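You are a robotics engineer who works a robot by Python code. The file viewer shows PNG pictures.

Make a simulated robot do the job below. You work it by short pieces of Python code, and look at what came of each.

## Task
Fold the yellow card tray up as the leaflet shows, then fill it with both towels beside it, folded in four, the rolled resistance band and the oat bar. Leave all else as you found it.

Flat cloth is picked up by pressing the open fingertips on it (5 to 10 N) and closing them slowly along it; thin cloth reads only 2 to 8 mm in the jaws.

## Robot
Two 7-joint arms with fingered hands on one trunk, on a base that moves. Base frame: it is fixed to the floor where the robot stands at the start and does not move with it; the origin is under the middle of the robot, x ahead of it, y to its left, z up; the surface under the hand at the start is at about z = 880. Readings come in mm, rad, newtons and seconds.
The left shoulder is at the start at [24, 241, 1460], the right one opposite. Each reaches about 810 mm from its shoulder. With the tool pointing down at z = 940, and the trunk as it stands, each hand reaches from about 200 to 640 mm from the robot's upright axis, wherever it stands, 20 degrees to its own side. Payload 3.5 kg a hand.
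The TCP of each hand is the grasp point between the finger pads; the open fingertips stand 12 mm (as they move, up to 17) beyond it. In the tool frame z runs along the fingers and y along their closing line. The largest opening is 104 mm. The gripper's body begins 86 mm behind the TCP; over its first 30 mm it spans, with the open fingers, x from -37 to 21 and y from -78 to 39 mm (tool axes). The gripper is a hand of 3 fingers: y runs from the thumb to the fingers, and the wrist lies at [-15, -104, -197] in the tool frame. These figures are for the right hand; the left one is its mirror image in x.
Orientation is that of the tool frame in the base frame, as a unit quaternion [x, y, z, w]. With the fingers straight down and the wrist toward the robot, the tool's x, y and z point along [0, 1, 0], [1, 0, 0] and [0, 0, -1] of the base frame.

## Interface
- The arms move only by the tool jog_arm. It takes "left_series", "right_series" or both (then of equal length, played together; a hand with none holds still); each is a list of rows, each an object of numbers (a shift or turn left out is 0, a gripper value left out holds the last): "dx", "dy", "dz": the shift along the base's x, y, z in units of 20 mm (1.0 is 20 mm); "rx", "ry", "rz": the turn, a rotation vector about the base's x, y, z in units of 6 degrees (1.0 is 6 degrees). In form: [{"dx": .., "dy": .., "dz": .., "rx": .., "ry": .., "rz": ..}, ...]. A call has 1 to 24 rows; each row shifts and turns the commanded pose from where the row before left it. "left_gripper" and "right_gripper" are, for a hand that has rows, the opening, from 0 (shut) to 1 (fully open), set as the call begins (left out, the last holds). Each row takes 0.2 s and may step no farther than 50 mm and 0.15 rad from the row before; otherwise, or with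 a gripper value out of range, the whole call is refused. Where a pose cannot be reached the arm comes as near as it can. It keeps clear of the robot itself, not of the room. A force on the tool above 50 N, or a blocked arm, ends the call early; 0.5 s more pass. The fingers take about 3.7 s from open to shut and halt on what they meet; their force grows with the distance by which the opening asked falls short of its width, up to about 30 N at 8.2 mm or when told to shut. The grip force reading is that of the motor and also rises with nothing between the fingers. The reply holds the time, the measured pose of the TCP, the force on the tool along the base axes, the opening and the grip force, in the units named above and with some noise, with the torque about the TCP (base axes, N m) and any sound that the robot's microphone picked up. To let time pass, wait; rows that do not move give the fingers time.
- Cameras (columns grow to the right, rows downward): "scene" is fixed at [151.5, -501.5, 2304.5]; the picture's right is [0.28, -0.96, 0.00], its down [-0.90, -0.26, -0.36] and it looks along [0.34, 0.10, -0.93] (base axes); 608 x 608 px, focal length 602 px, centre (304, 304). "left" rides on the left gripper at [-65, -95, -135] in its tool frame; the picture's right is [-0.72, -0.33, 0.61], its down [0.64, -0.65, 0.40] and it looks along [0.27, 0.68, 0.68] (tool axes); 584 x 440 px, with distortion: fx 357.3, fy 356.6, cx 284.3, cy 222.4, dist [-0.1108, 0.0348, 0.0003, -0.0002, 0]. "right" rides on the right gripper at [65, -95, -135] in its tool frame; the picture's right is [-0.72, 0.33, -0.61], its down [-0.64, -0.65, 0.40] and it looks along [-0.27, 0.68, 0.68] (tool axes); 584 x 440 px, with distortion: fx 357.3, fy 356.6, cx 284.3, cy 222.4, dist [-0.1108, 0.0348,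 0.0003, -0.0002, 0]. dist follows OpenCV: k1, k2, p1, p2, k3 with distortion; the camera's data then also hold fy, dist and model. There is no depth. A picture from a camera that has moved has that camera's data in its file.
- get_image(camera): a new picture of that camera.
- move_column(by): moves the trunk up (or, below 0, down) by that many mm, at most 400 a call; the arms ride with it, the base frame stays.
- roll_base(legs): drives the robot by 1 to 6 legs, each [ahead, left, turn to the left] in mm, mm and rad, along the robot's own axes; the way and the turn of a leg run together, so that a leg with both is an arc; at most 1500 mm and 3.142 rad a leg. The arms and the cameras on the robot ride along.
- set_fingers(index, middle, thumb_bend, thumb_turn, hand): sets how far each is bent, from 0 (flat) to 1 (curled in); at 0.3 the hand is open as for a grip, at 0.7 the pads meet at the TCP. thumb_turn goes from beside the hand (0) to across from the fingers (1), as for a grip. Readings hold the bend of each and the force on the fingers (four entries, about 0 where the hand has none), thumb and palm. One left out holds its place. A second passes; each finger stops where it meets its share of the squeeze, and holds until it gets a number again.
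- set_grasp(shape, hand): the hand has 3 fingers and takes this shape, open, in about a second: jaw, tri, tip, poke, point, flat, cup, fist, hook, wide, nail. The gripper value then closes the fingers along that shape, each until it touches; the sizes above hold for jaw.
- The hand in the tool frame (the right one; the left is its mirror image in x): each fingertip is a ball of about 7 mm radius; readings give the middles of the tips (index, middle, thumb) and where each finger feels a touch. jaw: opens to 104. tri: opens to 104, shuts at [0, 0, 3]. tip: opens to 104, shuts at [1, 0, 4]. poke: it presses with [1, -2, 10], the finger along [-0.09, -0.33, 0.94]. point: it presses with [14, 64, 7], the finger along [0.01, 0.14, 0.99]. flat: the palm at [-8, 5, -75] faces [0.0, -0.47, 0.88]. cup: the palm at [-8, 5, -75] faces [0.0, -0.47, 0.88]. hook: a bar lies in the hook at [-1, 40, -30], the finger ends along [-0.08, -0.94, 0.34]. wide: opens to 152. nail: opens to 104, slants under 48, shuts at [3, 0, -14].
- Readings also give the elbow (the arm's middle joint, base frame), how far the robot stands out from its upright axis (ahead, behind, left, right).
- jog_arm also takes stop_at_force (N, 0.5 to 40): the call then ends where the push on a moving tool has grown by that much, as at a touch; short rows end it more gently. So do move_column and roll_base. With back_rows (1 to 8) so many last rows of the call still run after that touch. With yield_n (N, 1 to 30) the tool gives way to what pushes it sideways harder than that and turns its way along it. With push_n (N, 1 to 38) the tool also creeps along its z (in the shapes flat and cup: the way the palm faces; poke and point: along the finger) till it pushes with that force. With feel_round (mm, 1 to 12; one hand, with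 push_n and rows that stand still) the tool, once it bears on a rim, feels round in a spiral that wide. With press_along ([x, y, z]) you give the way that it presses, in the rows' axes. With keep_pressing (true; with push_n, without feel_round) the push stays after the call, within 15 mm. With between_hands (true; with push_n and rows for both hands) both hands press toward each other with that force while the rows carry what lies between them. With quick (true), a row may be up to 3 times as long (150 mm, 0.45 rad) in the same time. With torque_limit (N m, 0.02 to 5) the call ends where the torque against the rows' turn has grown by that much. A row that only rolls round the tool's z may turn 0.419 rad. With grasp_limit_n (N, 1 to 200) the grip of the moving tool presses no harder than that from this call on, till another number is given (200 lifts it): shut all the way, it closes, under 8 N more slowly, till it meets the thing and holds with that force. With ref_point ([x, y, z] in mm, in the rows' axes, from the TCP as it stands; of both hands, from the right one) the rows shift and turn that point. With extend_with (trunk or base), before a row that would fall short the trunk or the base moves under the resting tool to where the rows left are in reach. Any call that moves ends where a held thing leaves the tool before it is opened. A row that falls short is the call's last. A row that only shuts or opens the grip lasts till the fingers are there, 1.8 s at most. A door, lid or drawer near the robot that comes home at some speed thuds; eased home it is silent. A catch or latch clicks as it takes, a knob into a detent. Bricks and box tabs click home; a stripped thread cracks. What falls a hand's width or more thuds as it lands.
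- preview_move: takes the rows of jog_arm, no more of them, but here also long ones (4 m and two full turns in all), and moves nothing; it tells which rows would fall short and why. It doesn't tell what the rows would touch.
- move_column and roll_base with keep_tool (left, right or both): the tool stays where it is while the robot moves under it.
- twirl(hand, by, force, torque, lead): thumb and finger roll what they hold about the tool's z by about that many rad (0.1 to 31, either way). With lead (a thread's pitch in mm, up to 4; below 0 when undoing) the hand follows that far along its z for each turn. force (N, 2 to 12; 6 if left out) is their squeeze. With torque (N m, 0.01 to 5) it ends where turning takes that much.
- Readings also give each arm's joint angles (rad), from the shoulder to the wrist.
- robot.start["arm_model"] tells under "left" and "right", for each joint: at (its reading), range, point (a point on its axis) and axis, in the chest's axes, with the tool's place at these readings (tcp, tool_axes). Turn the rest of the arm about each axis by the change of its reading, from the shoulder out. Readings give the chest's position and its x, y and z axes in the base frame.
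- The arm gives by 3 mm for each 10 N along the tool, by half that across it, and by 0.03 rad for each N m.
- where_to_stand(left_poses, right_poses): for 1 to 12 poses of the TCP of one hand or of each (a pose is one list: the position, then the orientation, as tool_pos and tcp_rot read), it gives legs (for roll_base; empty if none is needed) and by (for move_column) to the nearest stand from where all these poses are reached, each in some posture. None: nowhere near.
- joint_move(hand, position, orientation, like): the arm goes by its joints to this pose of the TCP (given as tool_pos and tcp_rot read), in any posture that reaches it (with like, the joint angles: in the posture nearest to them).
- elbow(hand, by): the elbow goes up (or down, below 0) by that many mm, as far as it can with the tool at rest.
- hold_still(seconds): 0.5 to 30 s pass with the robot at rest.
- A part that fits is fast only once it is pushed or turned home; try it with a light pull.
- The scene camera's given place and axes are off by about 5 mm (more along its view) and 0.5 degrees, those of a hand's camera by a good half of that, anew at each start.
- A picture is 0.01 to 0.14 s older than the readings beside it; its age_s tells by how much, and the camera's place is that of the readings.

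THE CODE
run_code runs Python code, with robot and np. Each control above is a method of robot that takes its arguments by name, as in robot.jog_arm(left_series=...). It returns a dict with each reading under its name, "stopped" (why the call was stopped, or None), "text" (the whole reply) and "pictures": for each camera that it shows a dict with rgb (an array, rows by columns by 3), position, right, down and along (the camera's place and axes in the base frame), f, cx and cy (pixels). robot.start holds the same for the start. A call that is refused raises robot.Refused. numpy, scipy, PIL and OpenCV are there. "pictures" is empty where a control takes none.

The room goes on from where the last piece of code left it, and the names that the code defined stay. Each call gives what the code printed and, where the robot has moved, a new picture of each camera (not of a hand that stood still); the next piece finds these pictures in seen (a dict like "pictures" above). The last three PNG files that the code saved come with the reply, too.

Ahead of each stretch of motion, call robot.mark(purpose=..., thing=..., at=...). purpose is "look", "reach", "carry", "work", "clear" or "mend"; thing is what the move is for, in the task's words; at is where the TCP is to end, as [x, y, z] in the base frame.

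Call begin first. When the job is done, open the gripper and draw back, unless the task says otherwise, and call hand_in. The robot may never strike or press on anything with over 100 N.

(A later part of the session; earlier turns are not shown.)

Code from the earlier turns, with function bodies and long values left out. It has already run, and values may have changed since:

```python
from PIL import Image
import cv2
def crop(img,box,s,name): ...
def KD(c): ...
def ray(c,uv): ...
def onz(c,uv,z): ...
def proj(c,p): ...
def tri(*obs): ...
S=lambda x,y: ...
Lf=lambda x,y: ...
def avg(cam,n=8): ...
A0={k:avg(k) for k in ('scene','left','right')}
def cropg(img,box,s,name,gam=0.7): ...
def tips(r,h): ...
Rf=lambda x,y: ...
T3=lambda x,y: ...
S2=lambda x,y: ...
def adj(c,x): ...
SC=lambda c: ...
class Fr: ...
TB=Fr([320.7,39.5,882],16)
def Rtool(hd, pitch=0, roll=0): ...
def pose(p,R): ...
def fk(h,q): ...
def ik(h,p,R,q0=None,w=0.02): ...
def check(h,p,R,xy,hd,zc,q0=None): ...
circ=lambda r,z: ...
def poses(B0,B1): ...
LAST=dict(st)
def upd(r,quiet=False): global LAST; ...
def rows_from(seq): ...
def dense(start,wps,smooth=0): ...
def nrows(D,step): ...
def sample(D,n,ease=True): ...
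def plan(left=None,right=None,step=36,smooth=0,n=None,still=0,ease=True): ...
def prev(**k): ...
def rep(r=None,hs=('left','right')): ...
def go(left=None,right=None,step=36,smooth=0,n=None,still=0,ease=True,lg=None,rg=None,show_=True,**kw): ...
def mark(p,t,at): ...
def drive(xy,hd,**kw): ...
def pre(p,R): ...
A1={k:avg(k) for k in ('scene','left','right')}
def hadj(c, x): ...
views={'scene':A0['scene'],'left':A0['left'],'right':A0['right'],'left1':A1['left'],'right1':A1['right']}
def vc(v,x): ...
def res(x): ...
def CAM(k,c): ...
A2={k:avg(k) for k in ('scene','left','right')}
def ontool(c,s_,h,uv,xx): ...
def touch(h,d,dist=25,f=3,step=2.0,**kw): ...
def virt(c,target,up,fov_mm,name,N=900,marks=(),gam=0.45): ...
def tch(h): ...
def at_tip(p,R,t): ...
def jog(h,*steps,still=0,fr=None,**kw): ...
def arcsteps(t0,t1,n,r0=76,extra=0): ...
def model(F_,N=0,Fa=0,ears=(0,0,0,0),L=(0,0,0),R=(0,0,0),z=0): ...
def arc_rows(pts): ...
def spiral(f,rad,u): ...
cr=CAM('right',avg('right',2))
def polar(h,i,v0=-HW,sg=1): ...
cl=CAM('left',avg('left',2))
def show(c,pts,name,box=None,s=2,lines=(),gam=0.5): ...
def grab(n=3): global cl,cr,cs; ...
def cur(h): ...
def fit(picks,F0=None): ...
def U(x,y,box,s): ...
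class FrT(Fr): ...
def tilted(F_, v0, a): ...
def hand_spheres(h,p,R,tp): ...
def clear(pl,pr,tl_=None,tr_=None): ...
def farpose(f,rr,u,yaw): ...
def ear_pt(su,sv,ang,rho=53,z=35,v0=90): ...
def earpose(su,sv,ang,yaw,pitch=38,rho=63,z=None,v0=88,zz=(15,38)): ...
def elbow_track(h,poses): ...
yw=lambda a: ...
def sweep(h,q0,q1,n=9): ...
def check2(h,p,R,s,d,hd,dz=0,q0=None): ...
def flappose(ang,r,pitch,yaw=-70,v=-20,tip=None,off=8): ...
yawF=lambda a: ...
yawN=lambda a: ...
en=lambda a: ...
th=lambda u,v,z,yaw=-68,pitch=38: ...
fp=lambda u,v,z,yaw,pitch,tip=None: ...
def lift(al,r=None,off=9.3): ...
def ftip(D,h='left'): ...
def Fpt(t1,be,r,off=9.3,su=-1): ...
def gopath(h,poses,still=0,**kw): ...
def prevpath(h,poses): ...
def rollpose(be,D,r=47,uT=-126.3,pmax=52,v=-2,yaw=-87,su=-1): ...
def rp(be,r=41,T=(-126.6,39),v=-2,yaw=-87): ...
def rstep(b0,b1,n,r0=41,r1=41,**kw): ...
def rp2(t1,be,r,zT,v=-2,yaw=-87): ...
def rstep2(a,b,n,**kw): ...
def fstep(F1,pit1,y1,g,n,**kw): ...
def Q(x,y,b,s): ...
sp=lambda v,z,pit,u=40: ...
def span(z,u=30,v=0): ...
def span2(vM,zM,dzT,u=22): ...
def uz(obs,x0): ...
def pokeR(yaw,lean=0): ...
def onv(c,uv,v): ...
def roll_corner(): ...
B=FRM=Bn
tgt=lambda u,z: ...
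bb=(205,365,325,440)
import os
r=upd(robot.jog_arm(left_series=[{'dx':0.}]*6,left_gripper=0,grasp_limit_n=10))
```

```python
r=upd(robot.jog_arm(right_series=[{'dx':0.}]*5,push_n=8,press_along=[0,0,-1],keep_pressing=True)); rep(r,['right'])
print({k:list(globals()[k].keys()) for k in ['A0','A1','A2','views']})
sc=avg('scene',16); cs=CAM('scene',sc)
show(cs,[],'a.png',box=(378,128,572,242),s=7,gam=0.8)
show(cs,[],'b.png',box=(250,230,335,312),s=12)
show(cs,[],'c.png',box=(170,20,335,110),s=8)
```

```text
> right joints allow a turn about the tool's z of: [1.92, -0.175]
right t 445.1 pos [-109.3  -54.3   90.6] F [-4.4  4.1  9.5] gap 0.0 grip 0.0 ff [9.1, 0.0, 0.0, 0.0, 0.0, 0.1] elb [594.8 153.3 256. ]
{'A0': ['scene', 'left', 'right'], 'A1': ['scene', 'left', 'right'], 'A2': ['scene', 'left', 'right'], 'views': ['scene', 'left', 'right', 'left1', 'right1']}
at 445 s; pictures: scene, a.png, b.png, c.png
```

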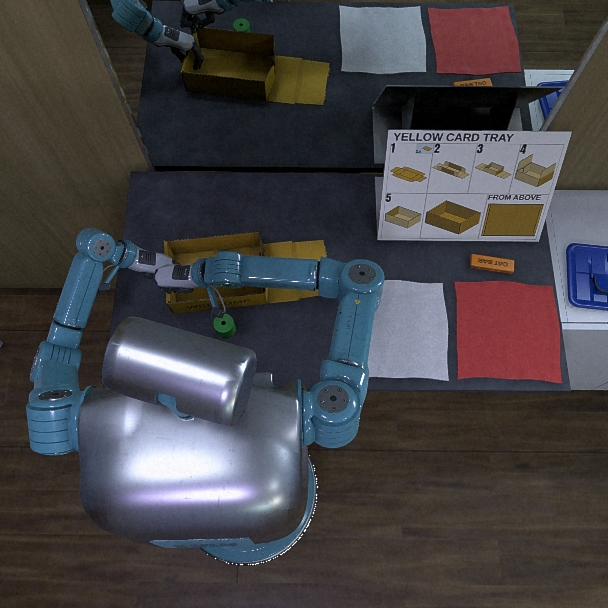

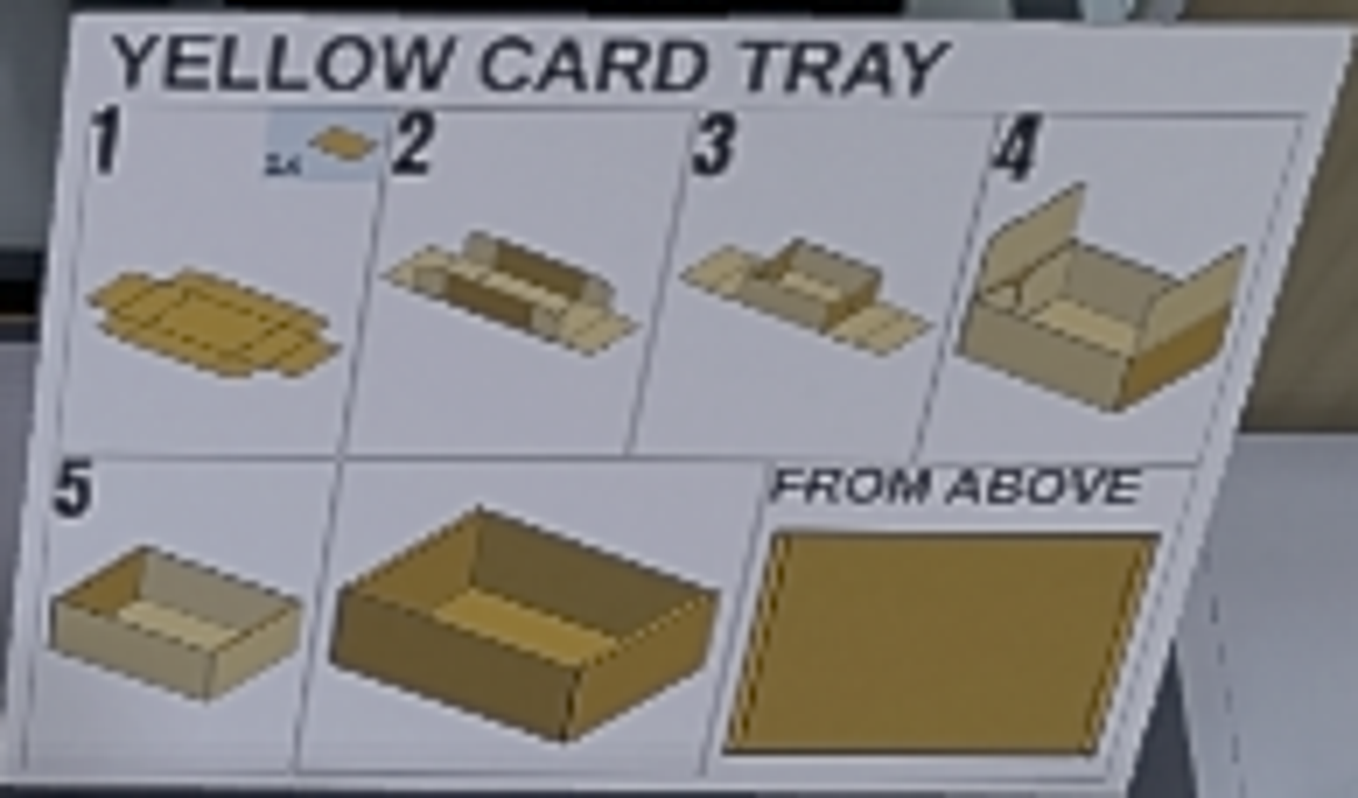

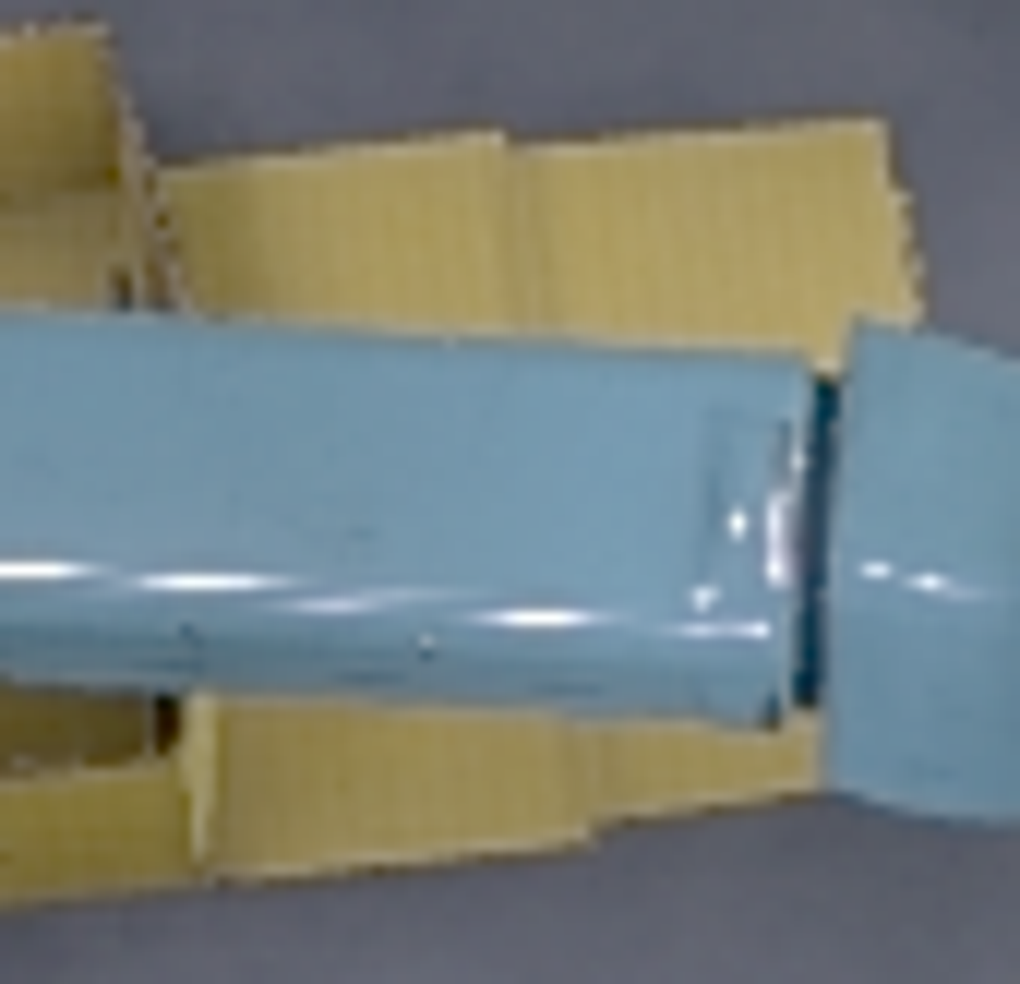

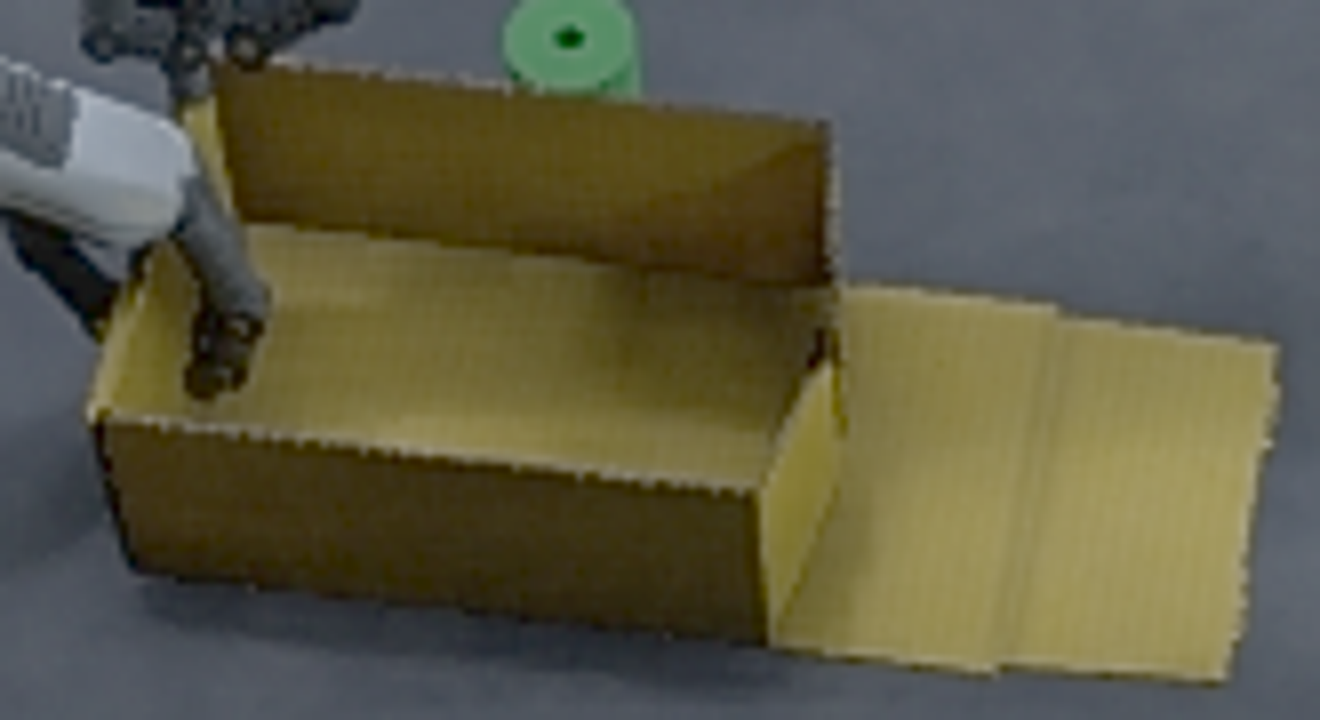

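```python
grab(6)
b1=(100,240,450,440)
show(cr,[],'a.png',box=b1,s=4)
show(cl,[],'b.png',box=(270,20,470,220),s=5)
def rect(c,z,name,u0=-135,u1=135,v0=-110,v1=110,s=4,F=None,gam=0.5):
    F=F or B
    U,V=np.meshgrid(np.arange(u0,u1,1/s),np.arange(v1,v0,-1/s)); P=F.w(np.stack([U.ravel(),V.ravel(),np.full(U.size,z)],1))
    q=proj(c,P).reshape(*U.shape,2).astype(np.float32); im=cv2.remap((255*(c['rgb']/255.)**gam).astype(np.uint8),q[...,0],q[...,1],cv2.INTER_CUBIC)
    for v in range(int(np.ceil(v0/10))*10,int(v1),10): cv2.line(im,(0,int((v1-v)*s)),(12 if v%50 else 30,int((v1-v)*s)),(255,0,0),1)
    for u in range(int(np.ceil(u0/10))*10,int(u1),10): cv2.line(im,(int((u-u0)*s),0),(int((u-u0)*s),12 if u%50 else 30),(255,0,0),1)
    Image.fromarray(im).save(name); return im
im=rect(cs,75,'c.png')
```

```text
at 445 s; pictures: a.png, b.png, c.png
```

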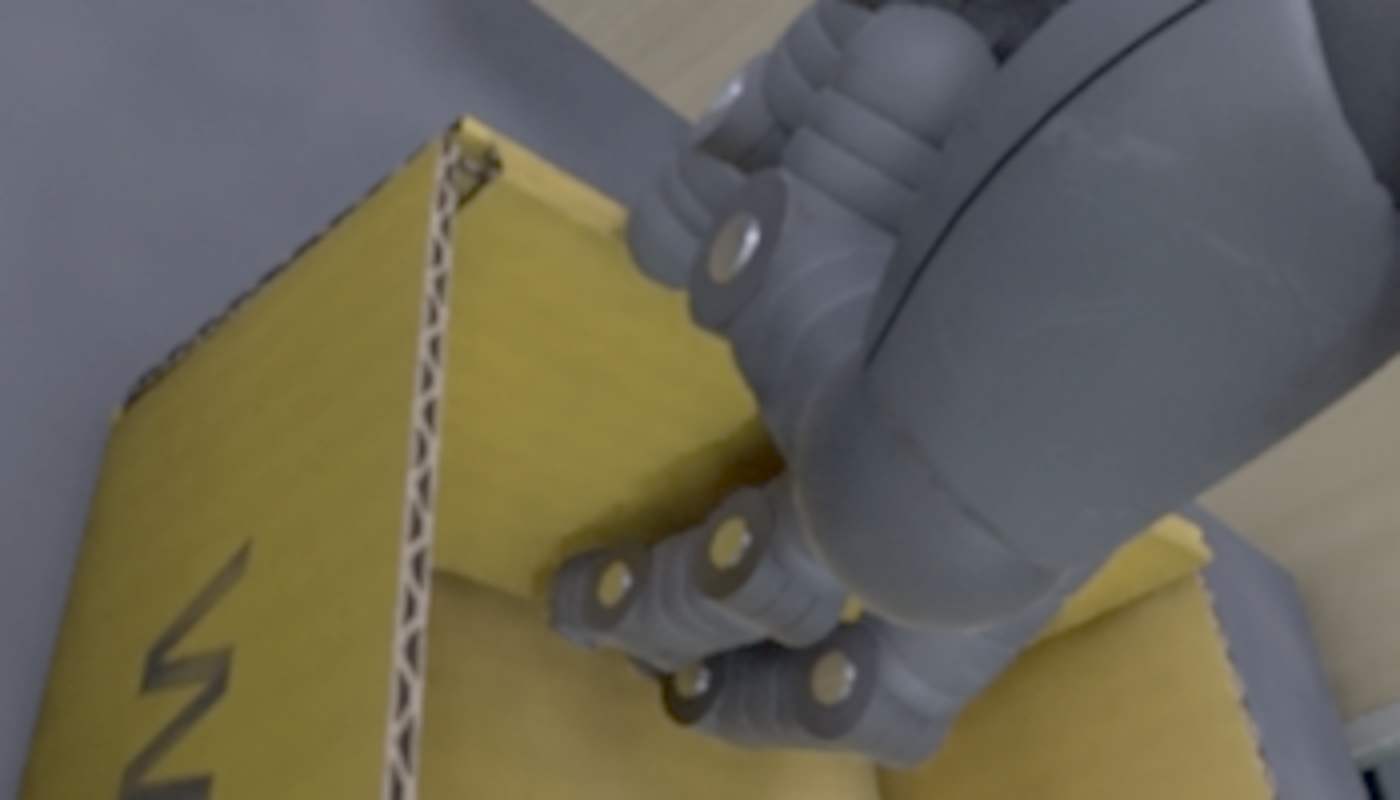

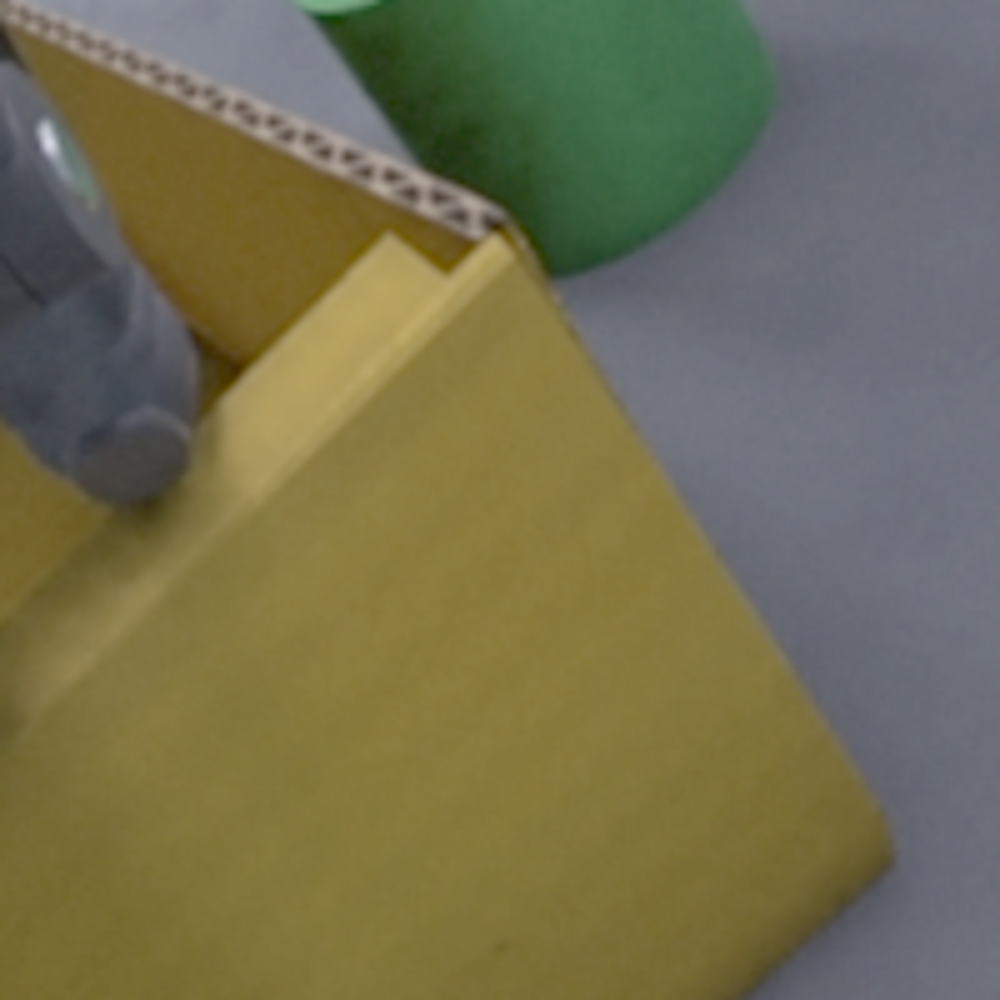

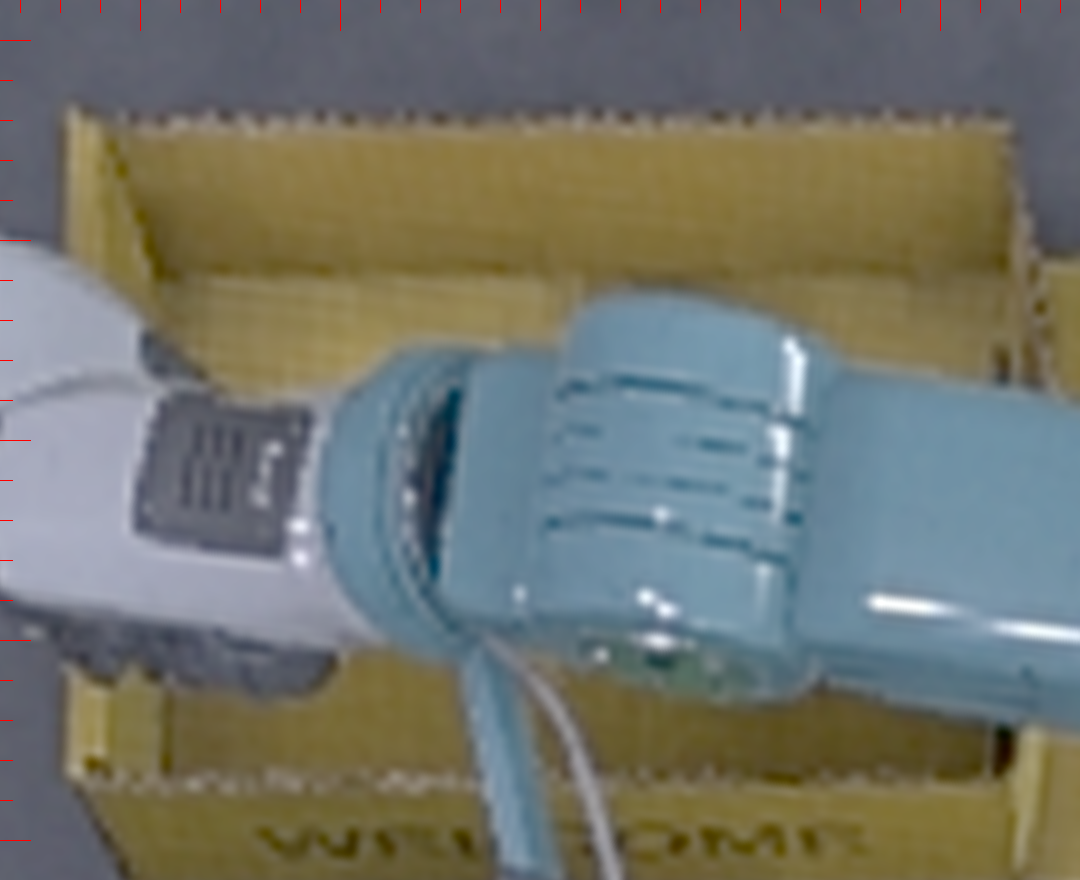

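```python
for k in views: print(k, views[k]['rgb'].shape, TB.l(views[k]['position']))
c0=CAM('scene',A0['scene'])
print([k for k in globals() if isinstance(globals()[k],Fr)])
for k in [k for k in globals() if isinstance(globals()[k],Fr)]: print(k,TB.l(globals()[k].o),globals()[k].hd)
Image.fromarray(np.vstack([np.hstack([A[k]['rgb'] for k in ('left','right')]) for A in (A0,A1,A2)]).astype(np.uint8)).save('a.png')
Image.fromarray(np.vstack([np.hstack([views[k]['rgb'] for k in ks]) for ks in (('left','right'),('left1','right1'))]).astype(np.uint8)).save('b.png')
show(c0,[],'c.png',box=(110,200,360,370),s=5)
```

```text
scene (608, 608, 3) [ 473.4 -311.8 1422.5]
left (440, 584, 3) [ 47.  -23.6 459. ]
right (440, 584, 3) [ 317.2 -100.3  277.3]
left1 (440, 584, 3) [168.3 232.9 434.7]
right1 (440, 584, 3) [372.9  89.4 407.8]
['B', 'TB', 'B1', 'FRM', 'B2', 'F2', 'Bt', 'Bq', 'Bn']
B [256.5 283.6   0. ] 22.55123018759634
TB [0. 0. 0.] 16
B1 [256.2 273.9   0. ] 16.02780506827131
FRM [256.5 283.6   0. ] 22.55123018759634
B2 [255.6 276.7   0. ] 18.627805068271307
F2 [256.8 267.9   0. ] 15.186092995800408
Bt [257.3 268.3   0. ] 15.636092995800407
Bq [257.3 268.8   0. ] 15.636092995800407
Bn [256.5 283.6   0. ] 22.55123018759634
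at 445 s; pictures: a.png, b.png, c.png
```

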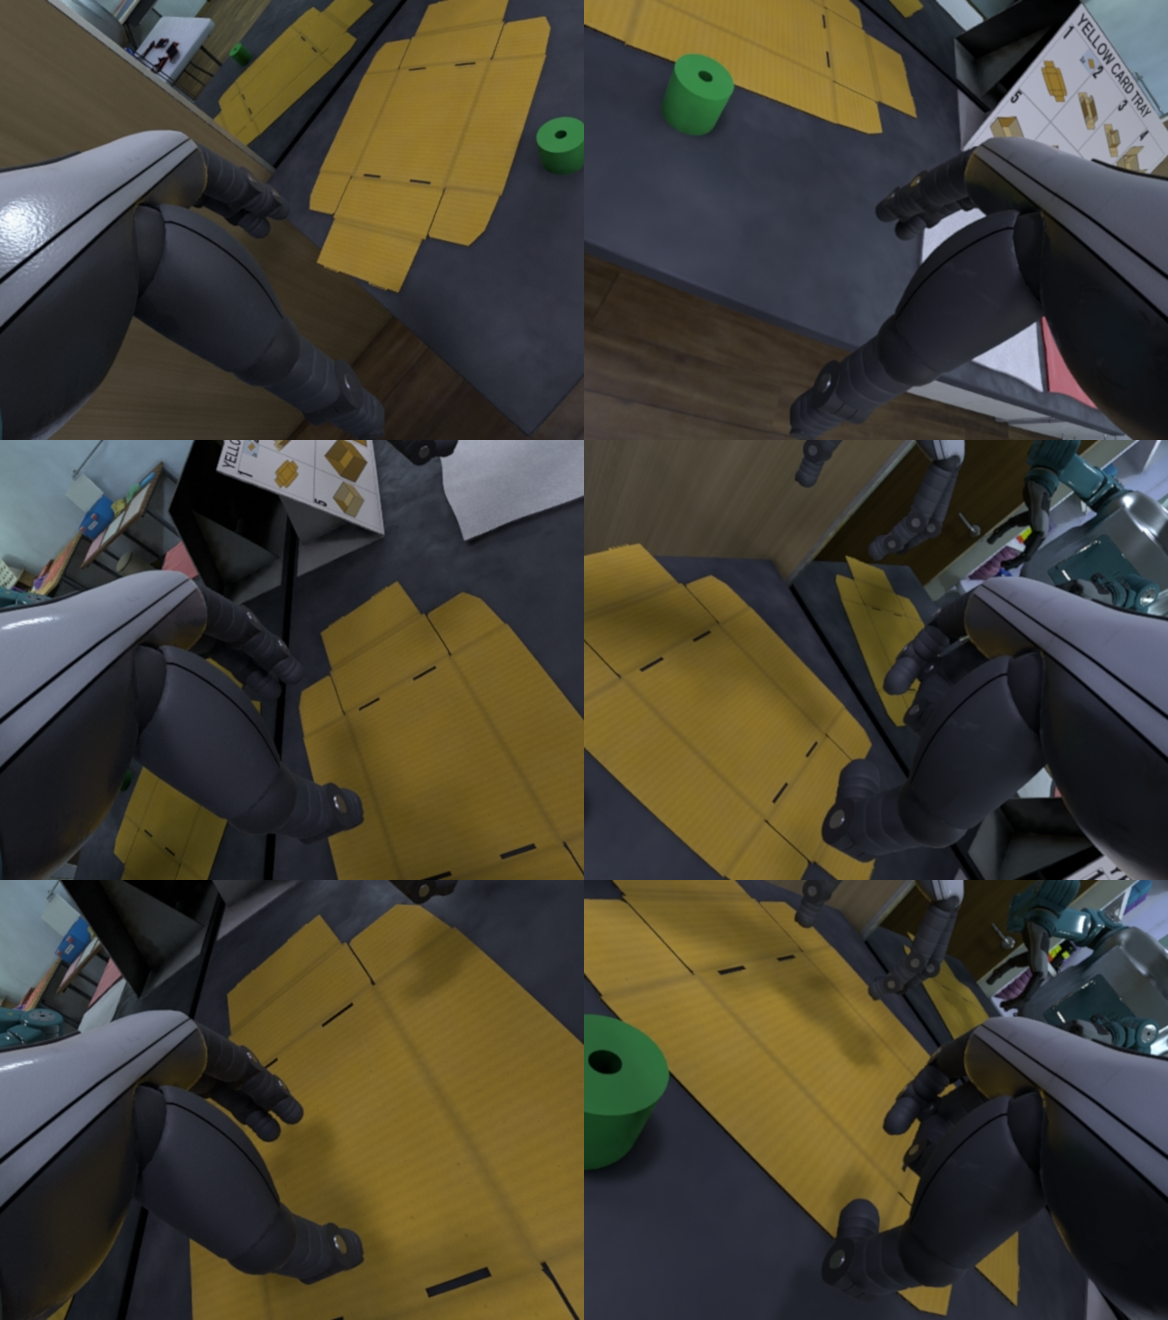

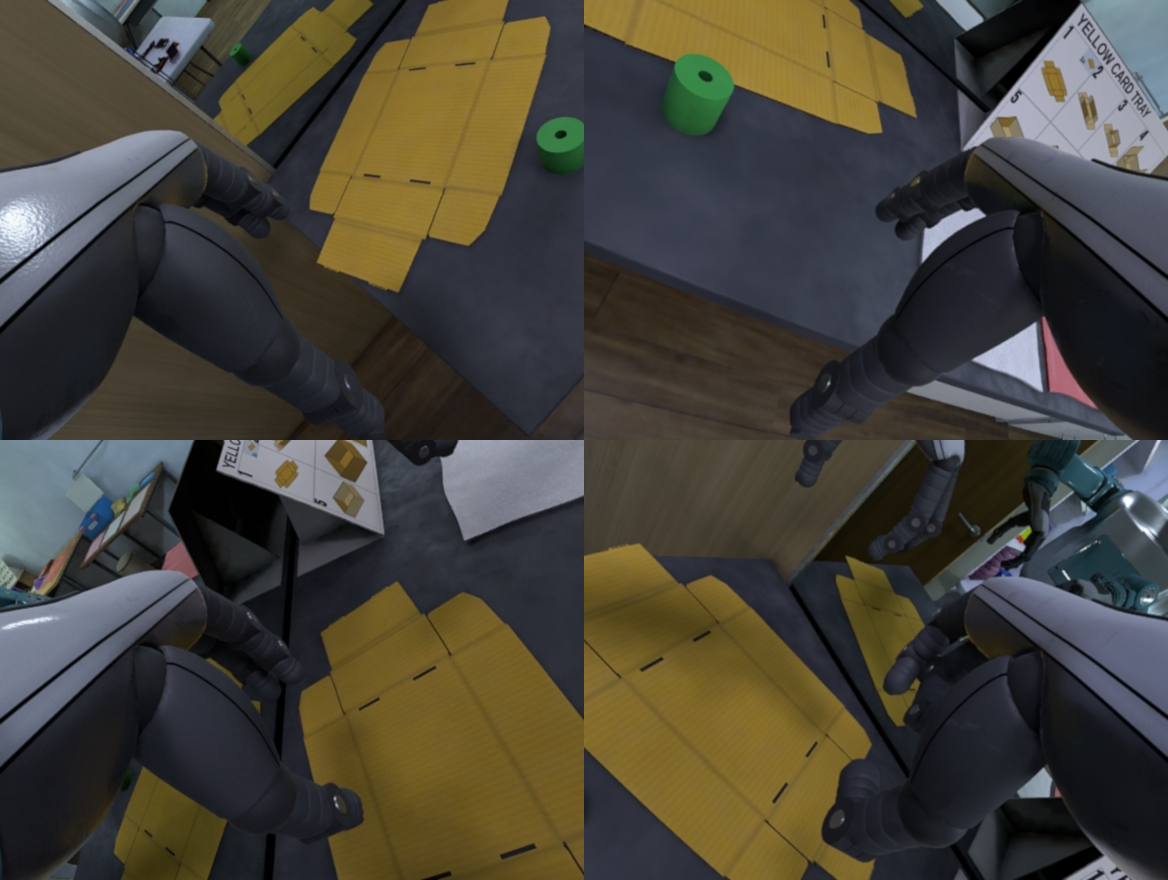

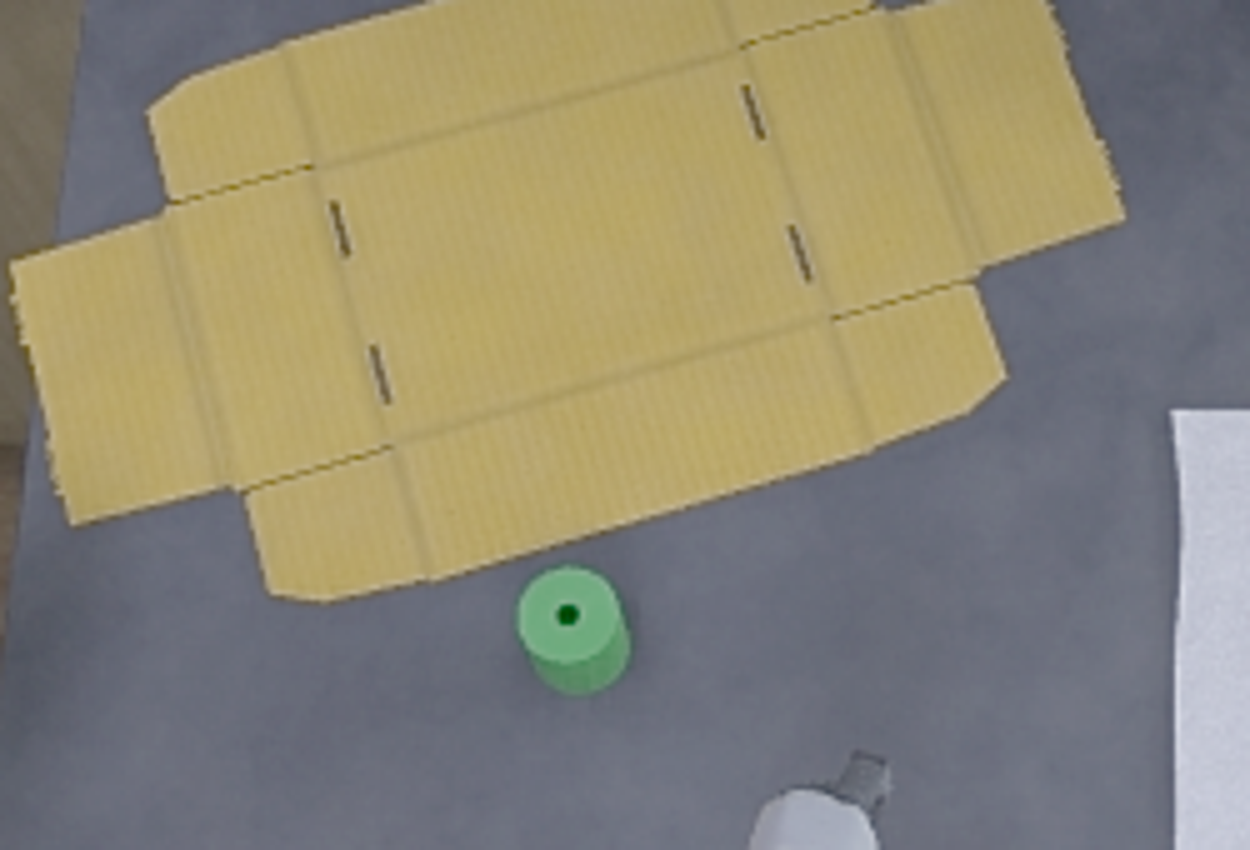

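```python
bq=(110,200,360,370)
F0_=fit([(c0,(-116.7,-83.4,0),Q(396,446,bq,5),1),(c0,(-116.7,83.4,0),Q(315,166,bq,5),1),(c0,(116.7,83.4,0),Q(741,46,bq,5),1),(c0,(116.7,-83.4,0),Q(829,318,bq,5),1)],Fr(B.o,30))
a=rect(CAM('left',A2['left']),0,'a.png',-135,-90,-100,-15,s=12,F=F0_,gam=0.7)
b=rect(CAM('left',A0['left']),0,'b.png',-295,-95,-100,100,s=5,F=F0_,gam=0.8)
c=rect(CAM('right',A1['right']),0,'c.png',-295,-95,-100,100,s=5,F=F0_,gam=0.6)
```

```text
fit [269.8 367.    0. ] 33.98 res [-0.7  0.2 -0.1  0.  -0.  -0.1  0.8 -0.1]
at 445 s; pictures: a.png, b.png, c.png
```

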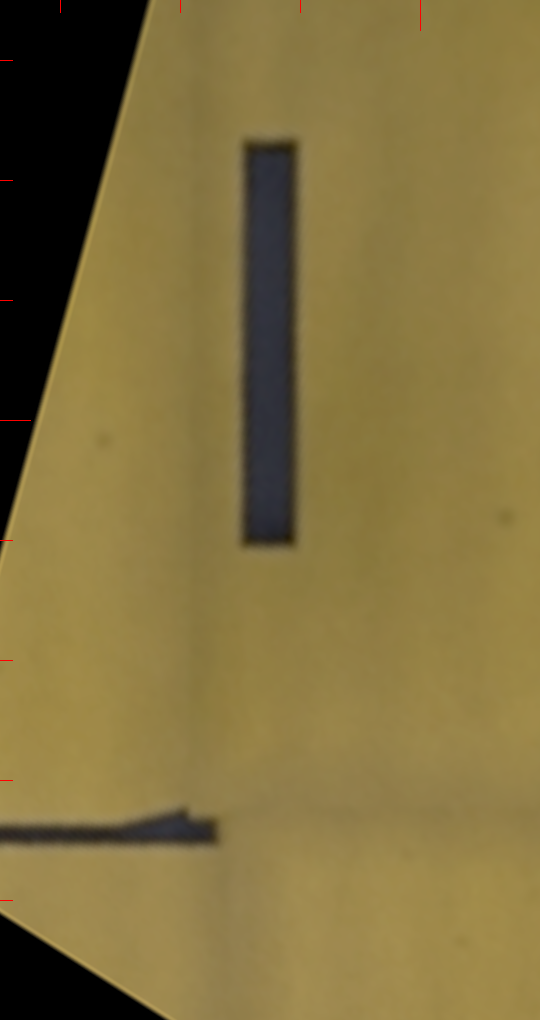

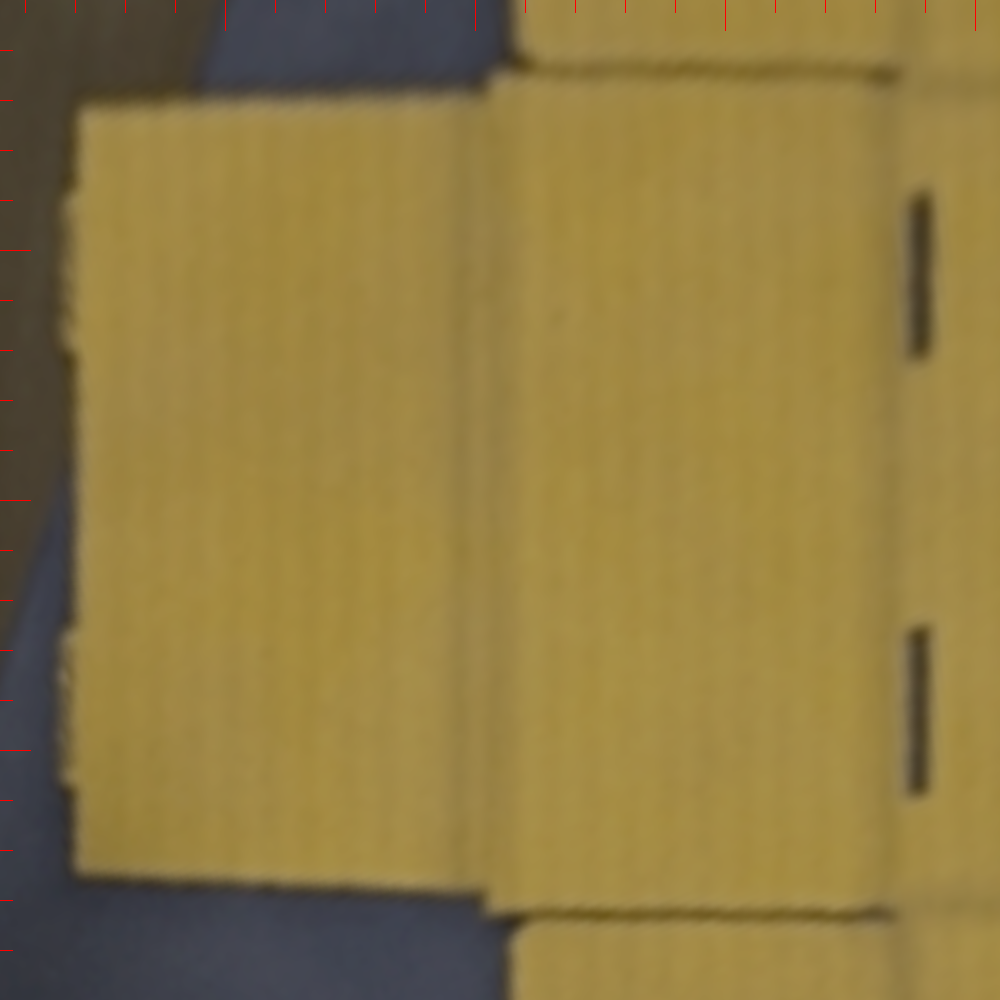

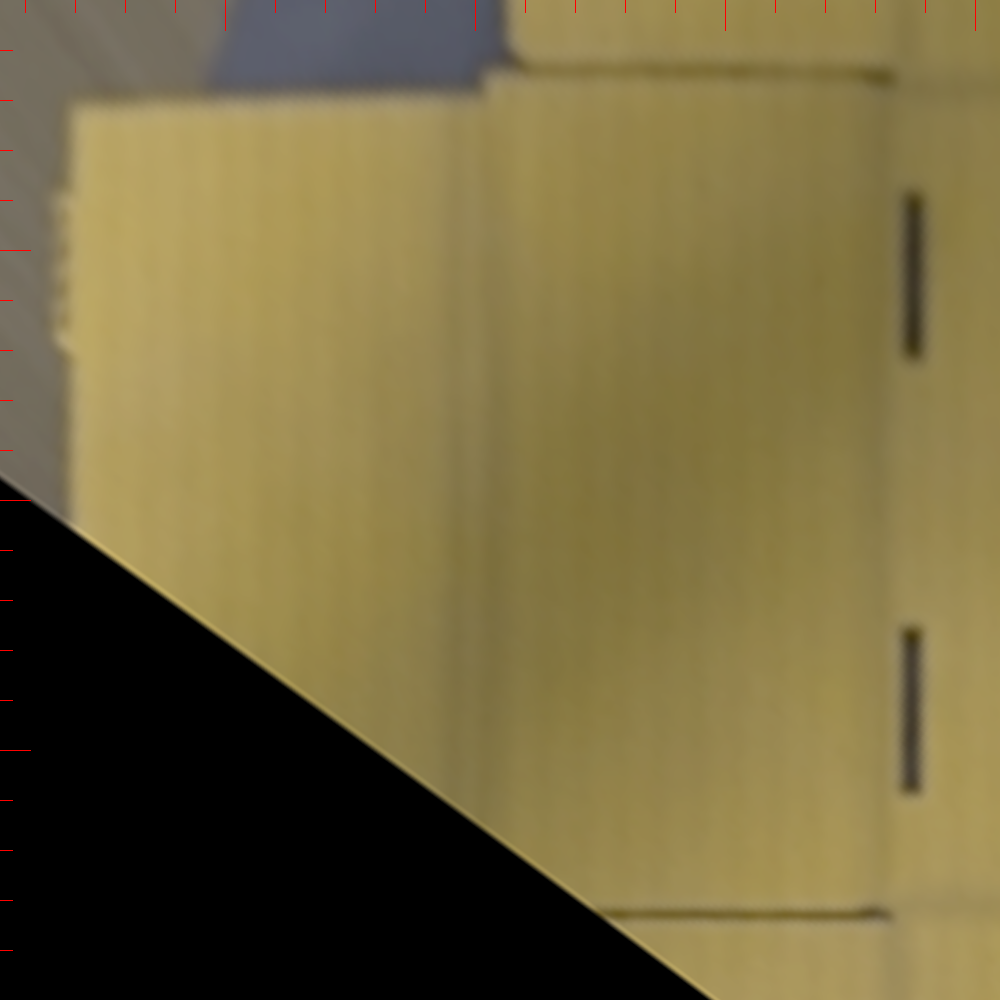

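```python
r=upd(robot.jog_arm(right_series=[{'dx':0.}]*6,push_n=1.5,press_along=[0,0,-1])); rep(r,['right'])
r=upd(robot.jog_arm(left_series=[{'dx':0.}]*14,left_gripper=0,grasp_limit_n=29)); rep(r); tch('left'); tch('right')
grab(3); show(cl,[],'b.png',box=(280,40,400,160),s=8); show(cr,[],'a.png',box=(170,250,430,440),s=5)
```

```text
> right joints allow a turn about the tool's z of: [1.92, -0.175]
right t 446.6 pos [-106.9  -55.5   90.1] F [-0.2  0.7  1.5] gap 0.0 grip 0.2 ff [0.4, 0.0, 0.0, 0.1, 0.1, 0.0] elb [595.8 153.  257. ]
  > left joints allow a turn about the tool's z of: [2.443, -1.571]
left t 449.5 pos [-121.4   -2.1   20.3] F [-0.7  0.7  0. ] gap 8.7 grip 29.0 ff [18.2, 7.7, 0.0, 0.0, 26.2, 0.0] elb [-69.1  22.2 125. ]
right t 449.5 pos [-106.9  -55.5   89.9] F [-0.3  0.5  1.1] gap 0.0 grip 0.1 ff [0.1, 0.0, 0.0, 0.1, 0.0, 0.0] elb [595.8 153.  257. ]
['left_touch: [[-6.4, 12.4, 4.2], [11.4, 11.5, 4.5], [-0.4, 2.5, 0.5]]'] [[-7.5, 16.4, 3.6], [11.1, 16.8, 4.0], [-0.6, -1.0, 1.2]] 
[[-105.2  -10.5   18.2]
 [-103.7    8.    17.7]
 [-122.4   -2.6   19. ]]
[] [[2.7, 0.4, 3.4], [-8.4, -4.2, -46.9], [6.4, -3.7, -40.9]] 
[[-109.   -57.5   86.7]
 [ -86.2  -54.3  133. ]
 [ -92.4  -67.7  126.9]]
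at 450 s; pictures: scene, b.png, a.png
```

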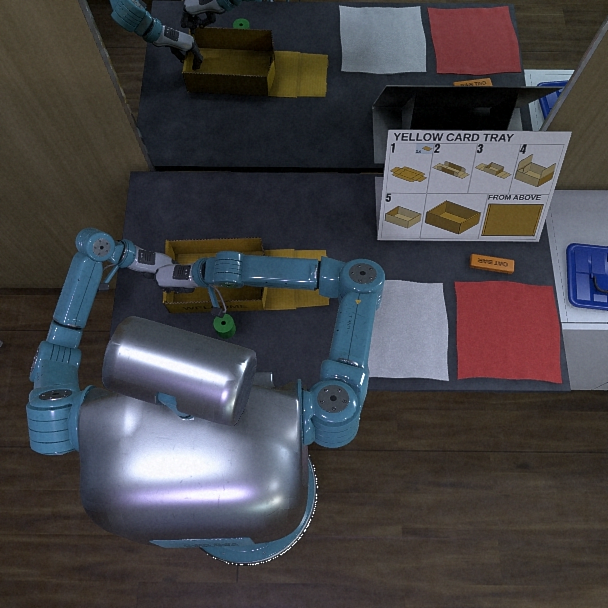

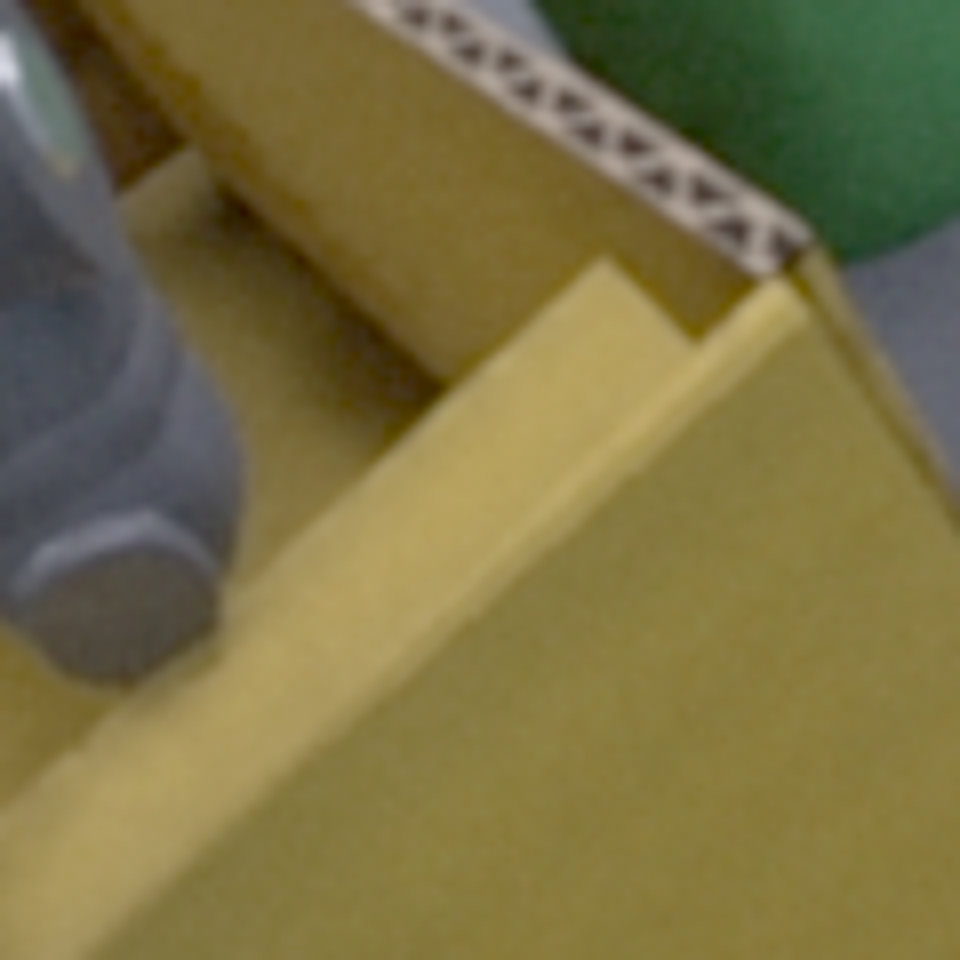

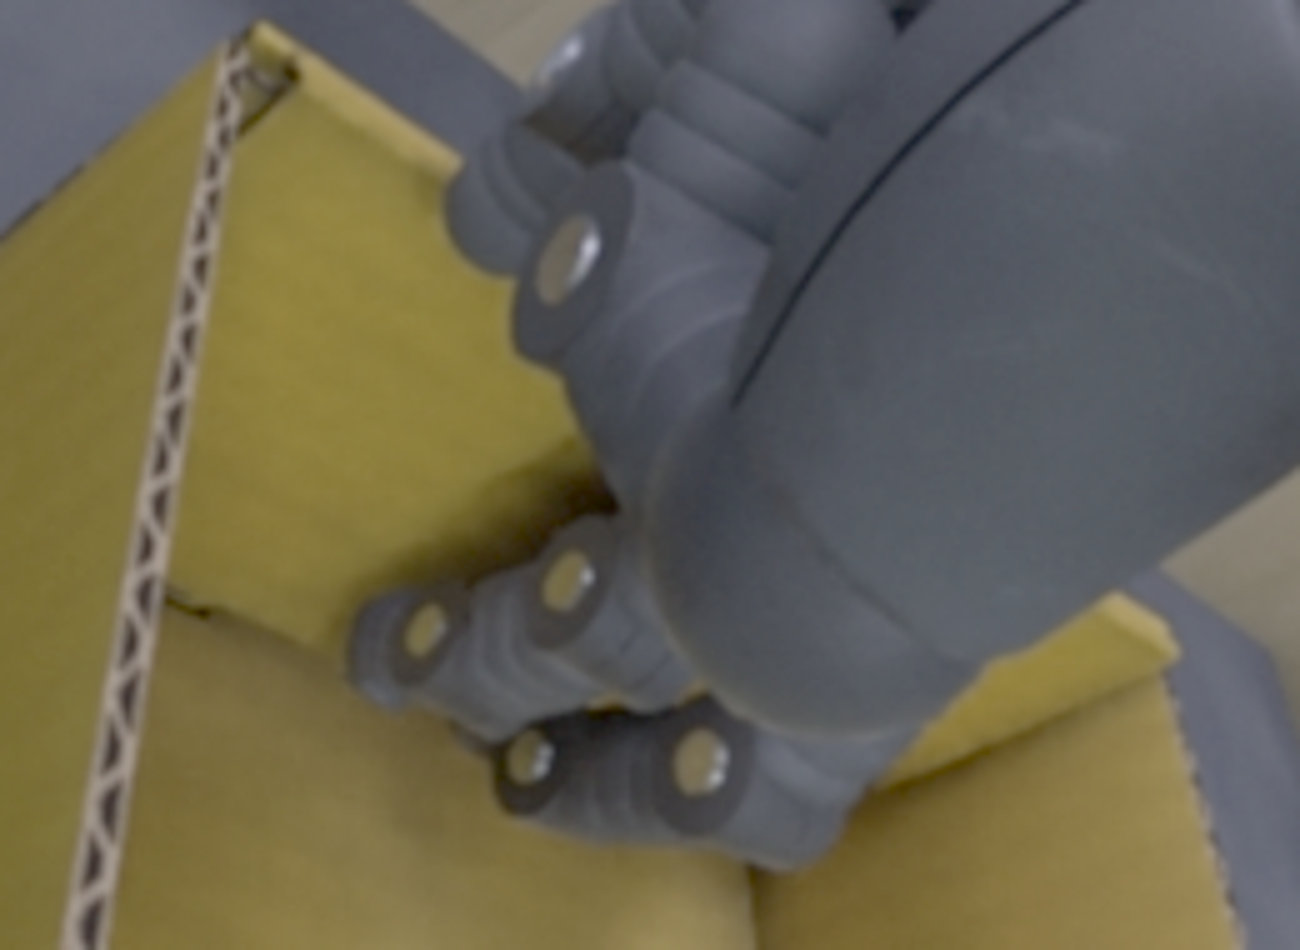

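```python
grab(16)
bb=(192,355,242,390)
show(cr,[],'a.png',box=bb,s=24,gam=0.6)
show(cr,[],'b.png',box=(205,248,245,288),s=22,gam=0.6)
print(B.l(cr['position']))
```

```text
[   4.1 -158.4  180. ]
at 450 s; pictures: a.png, b.png
```

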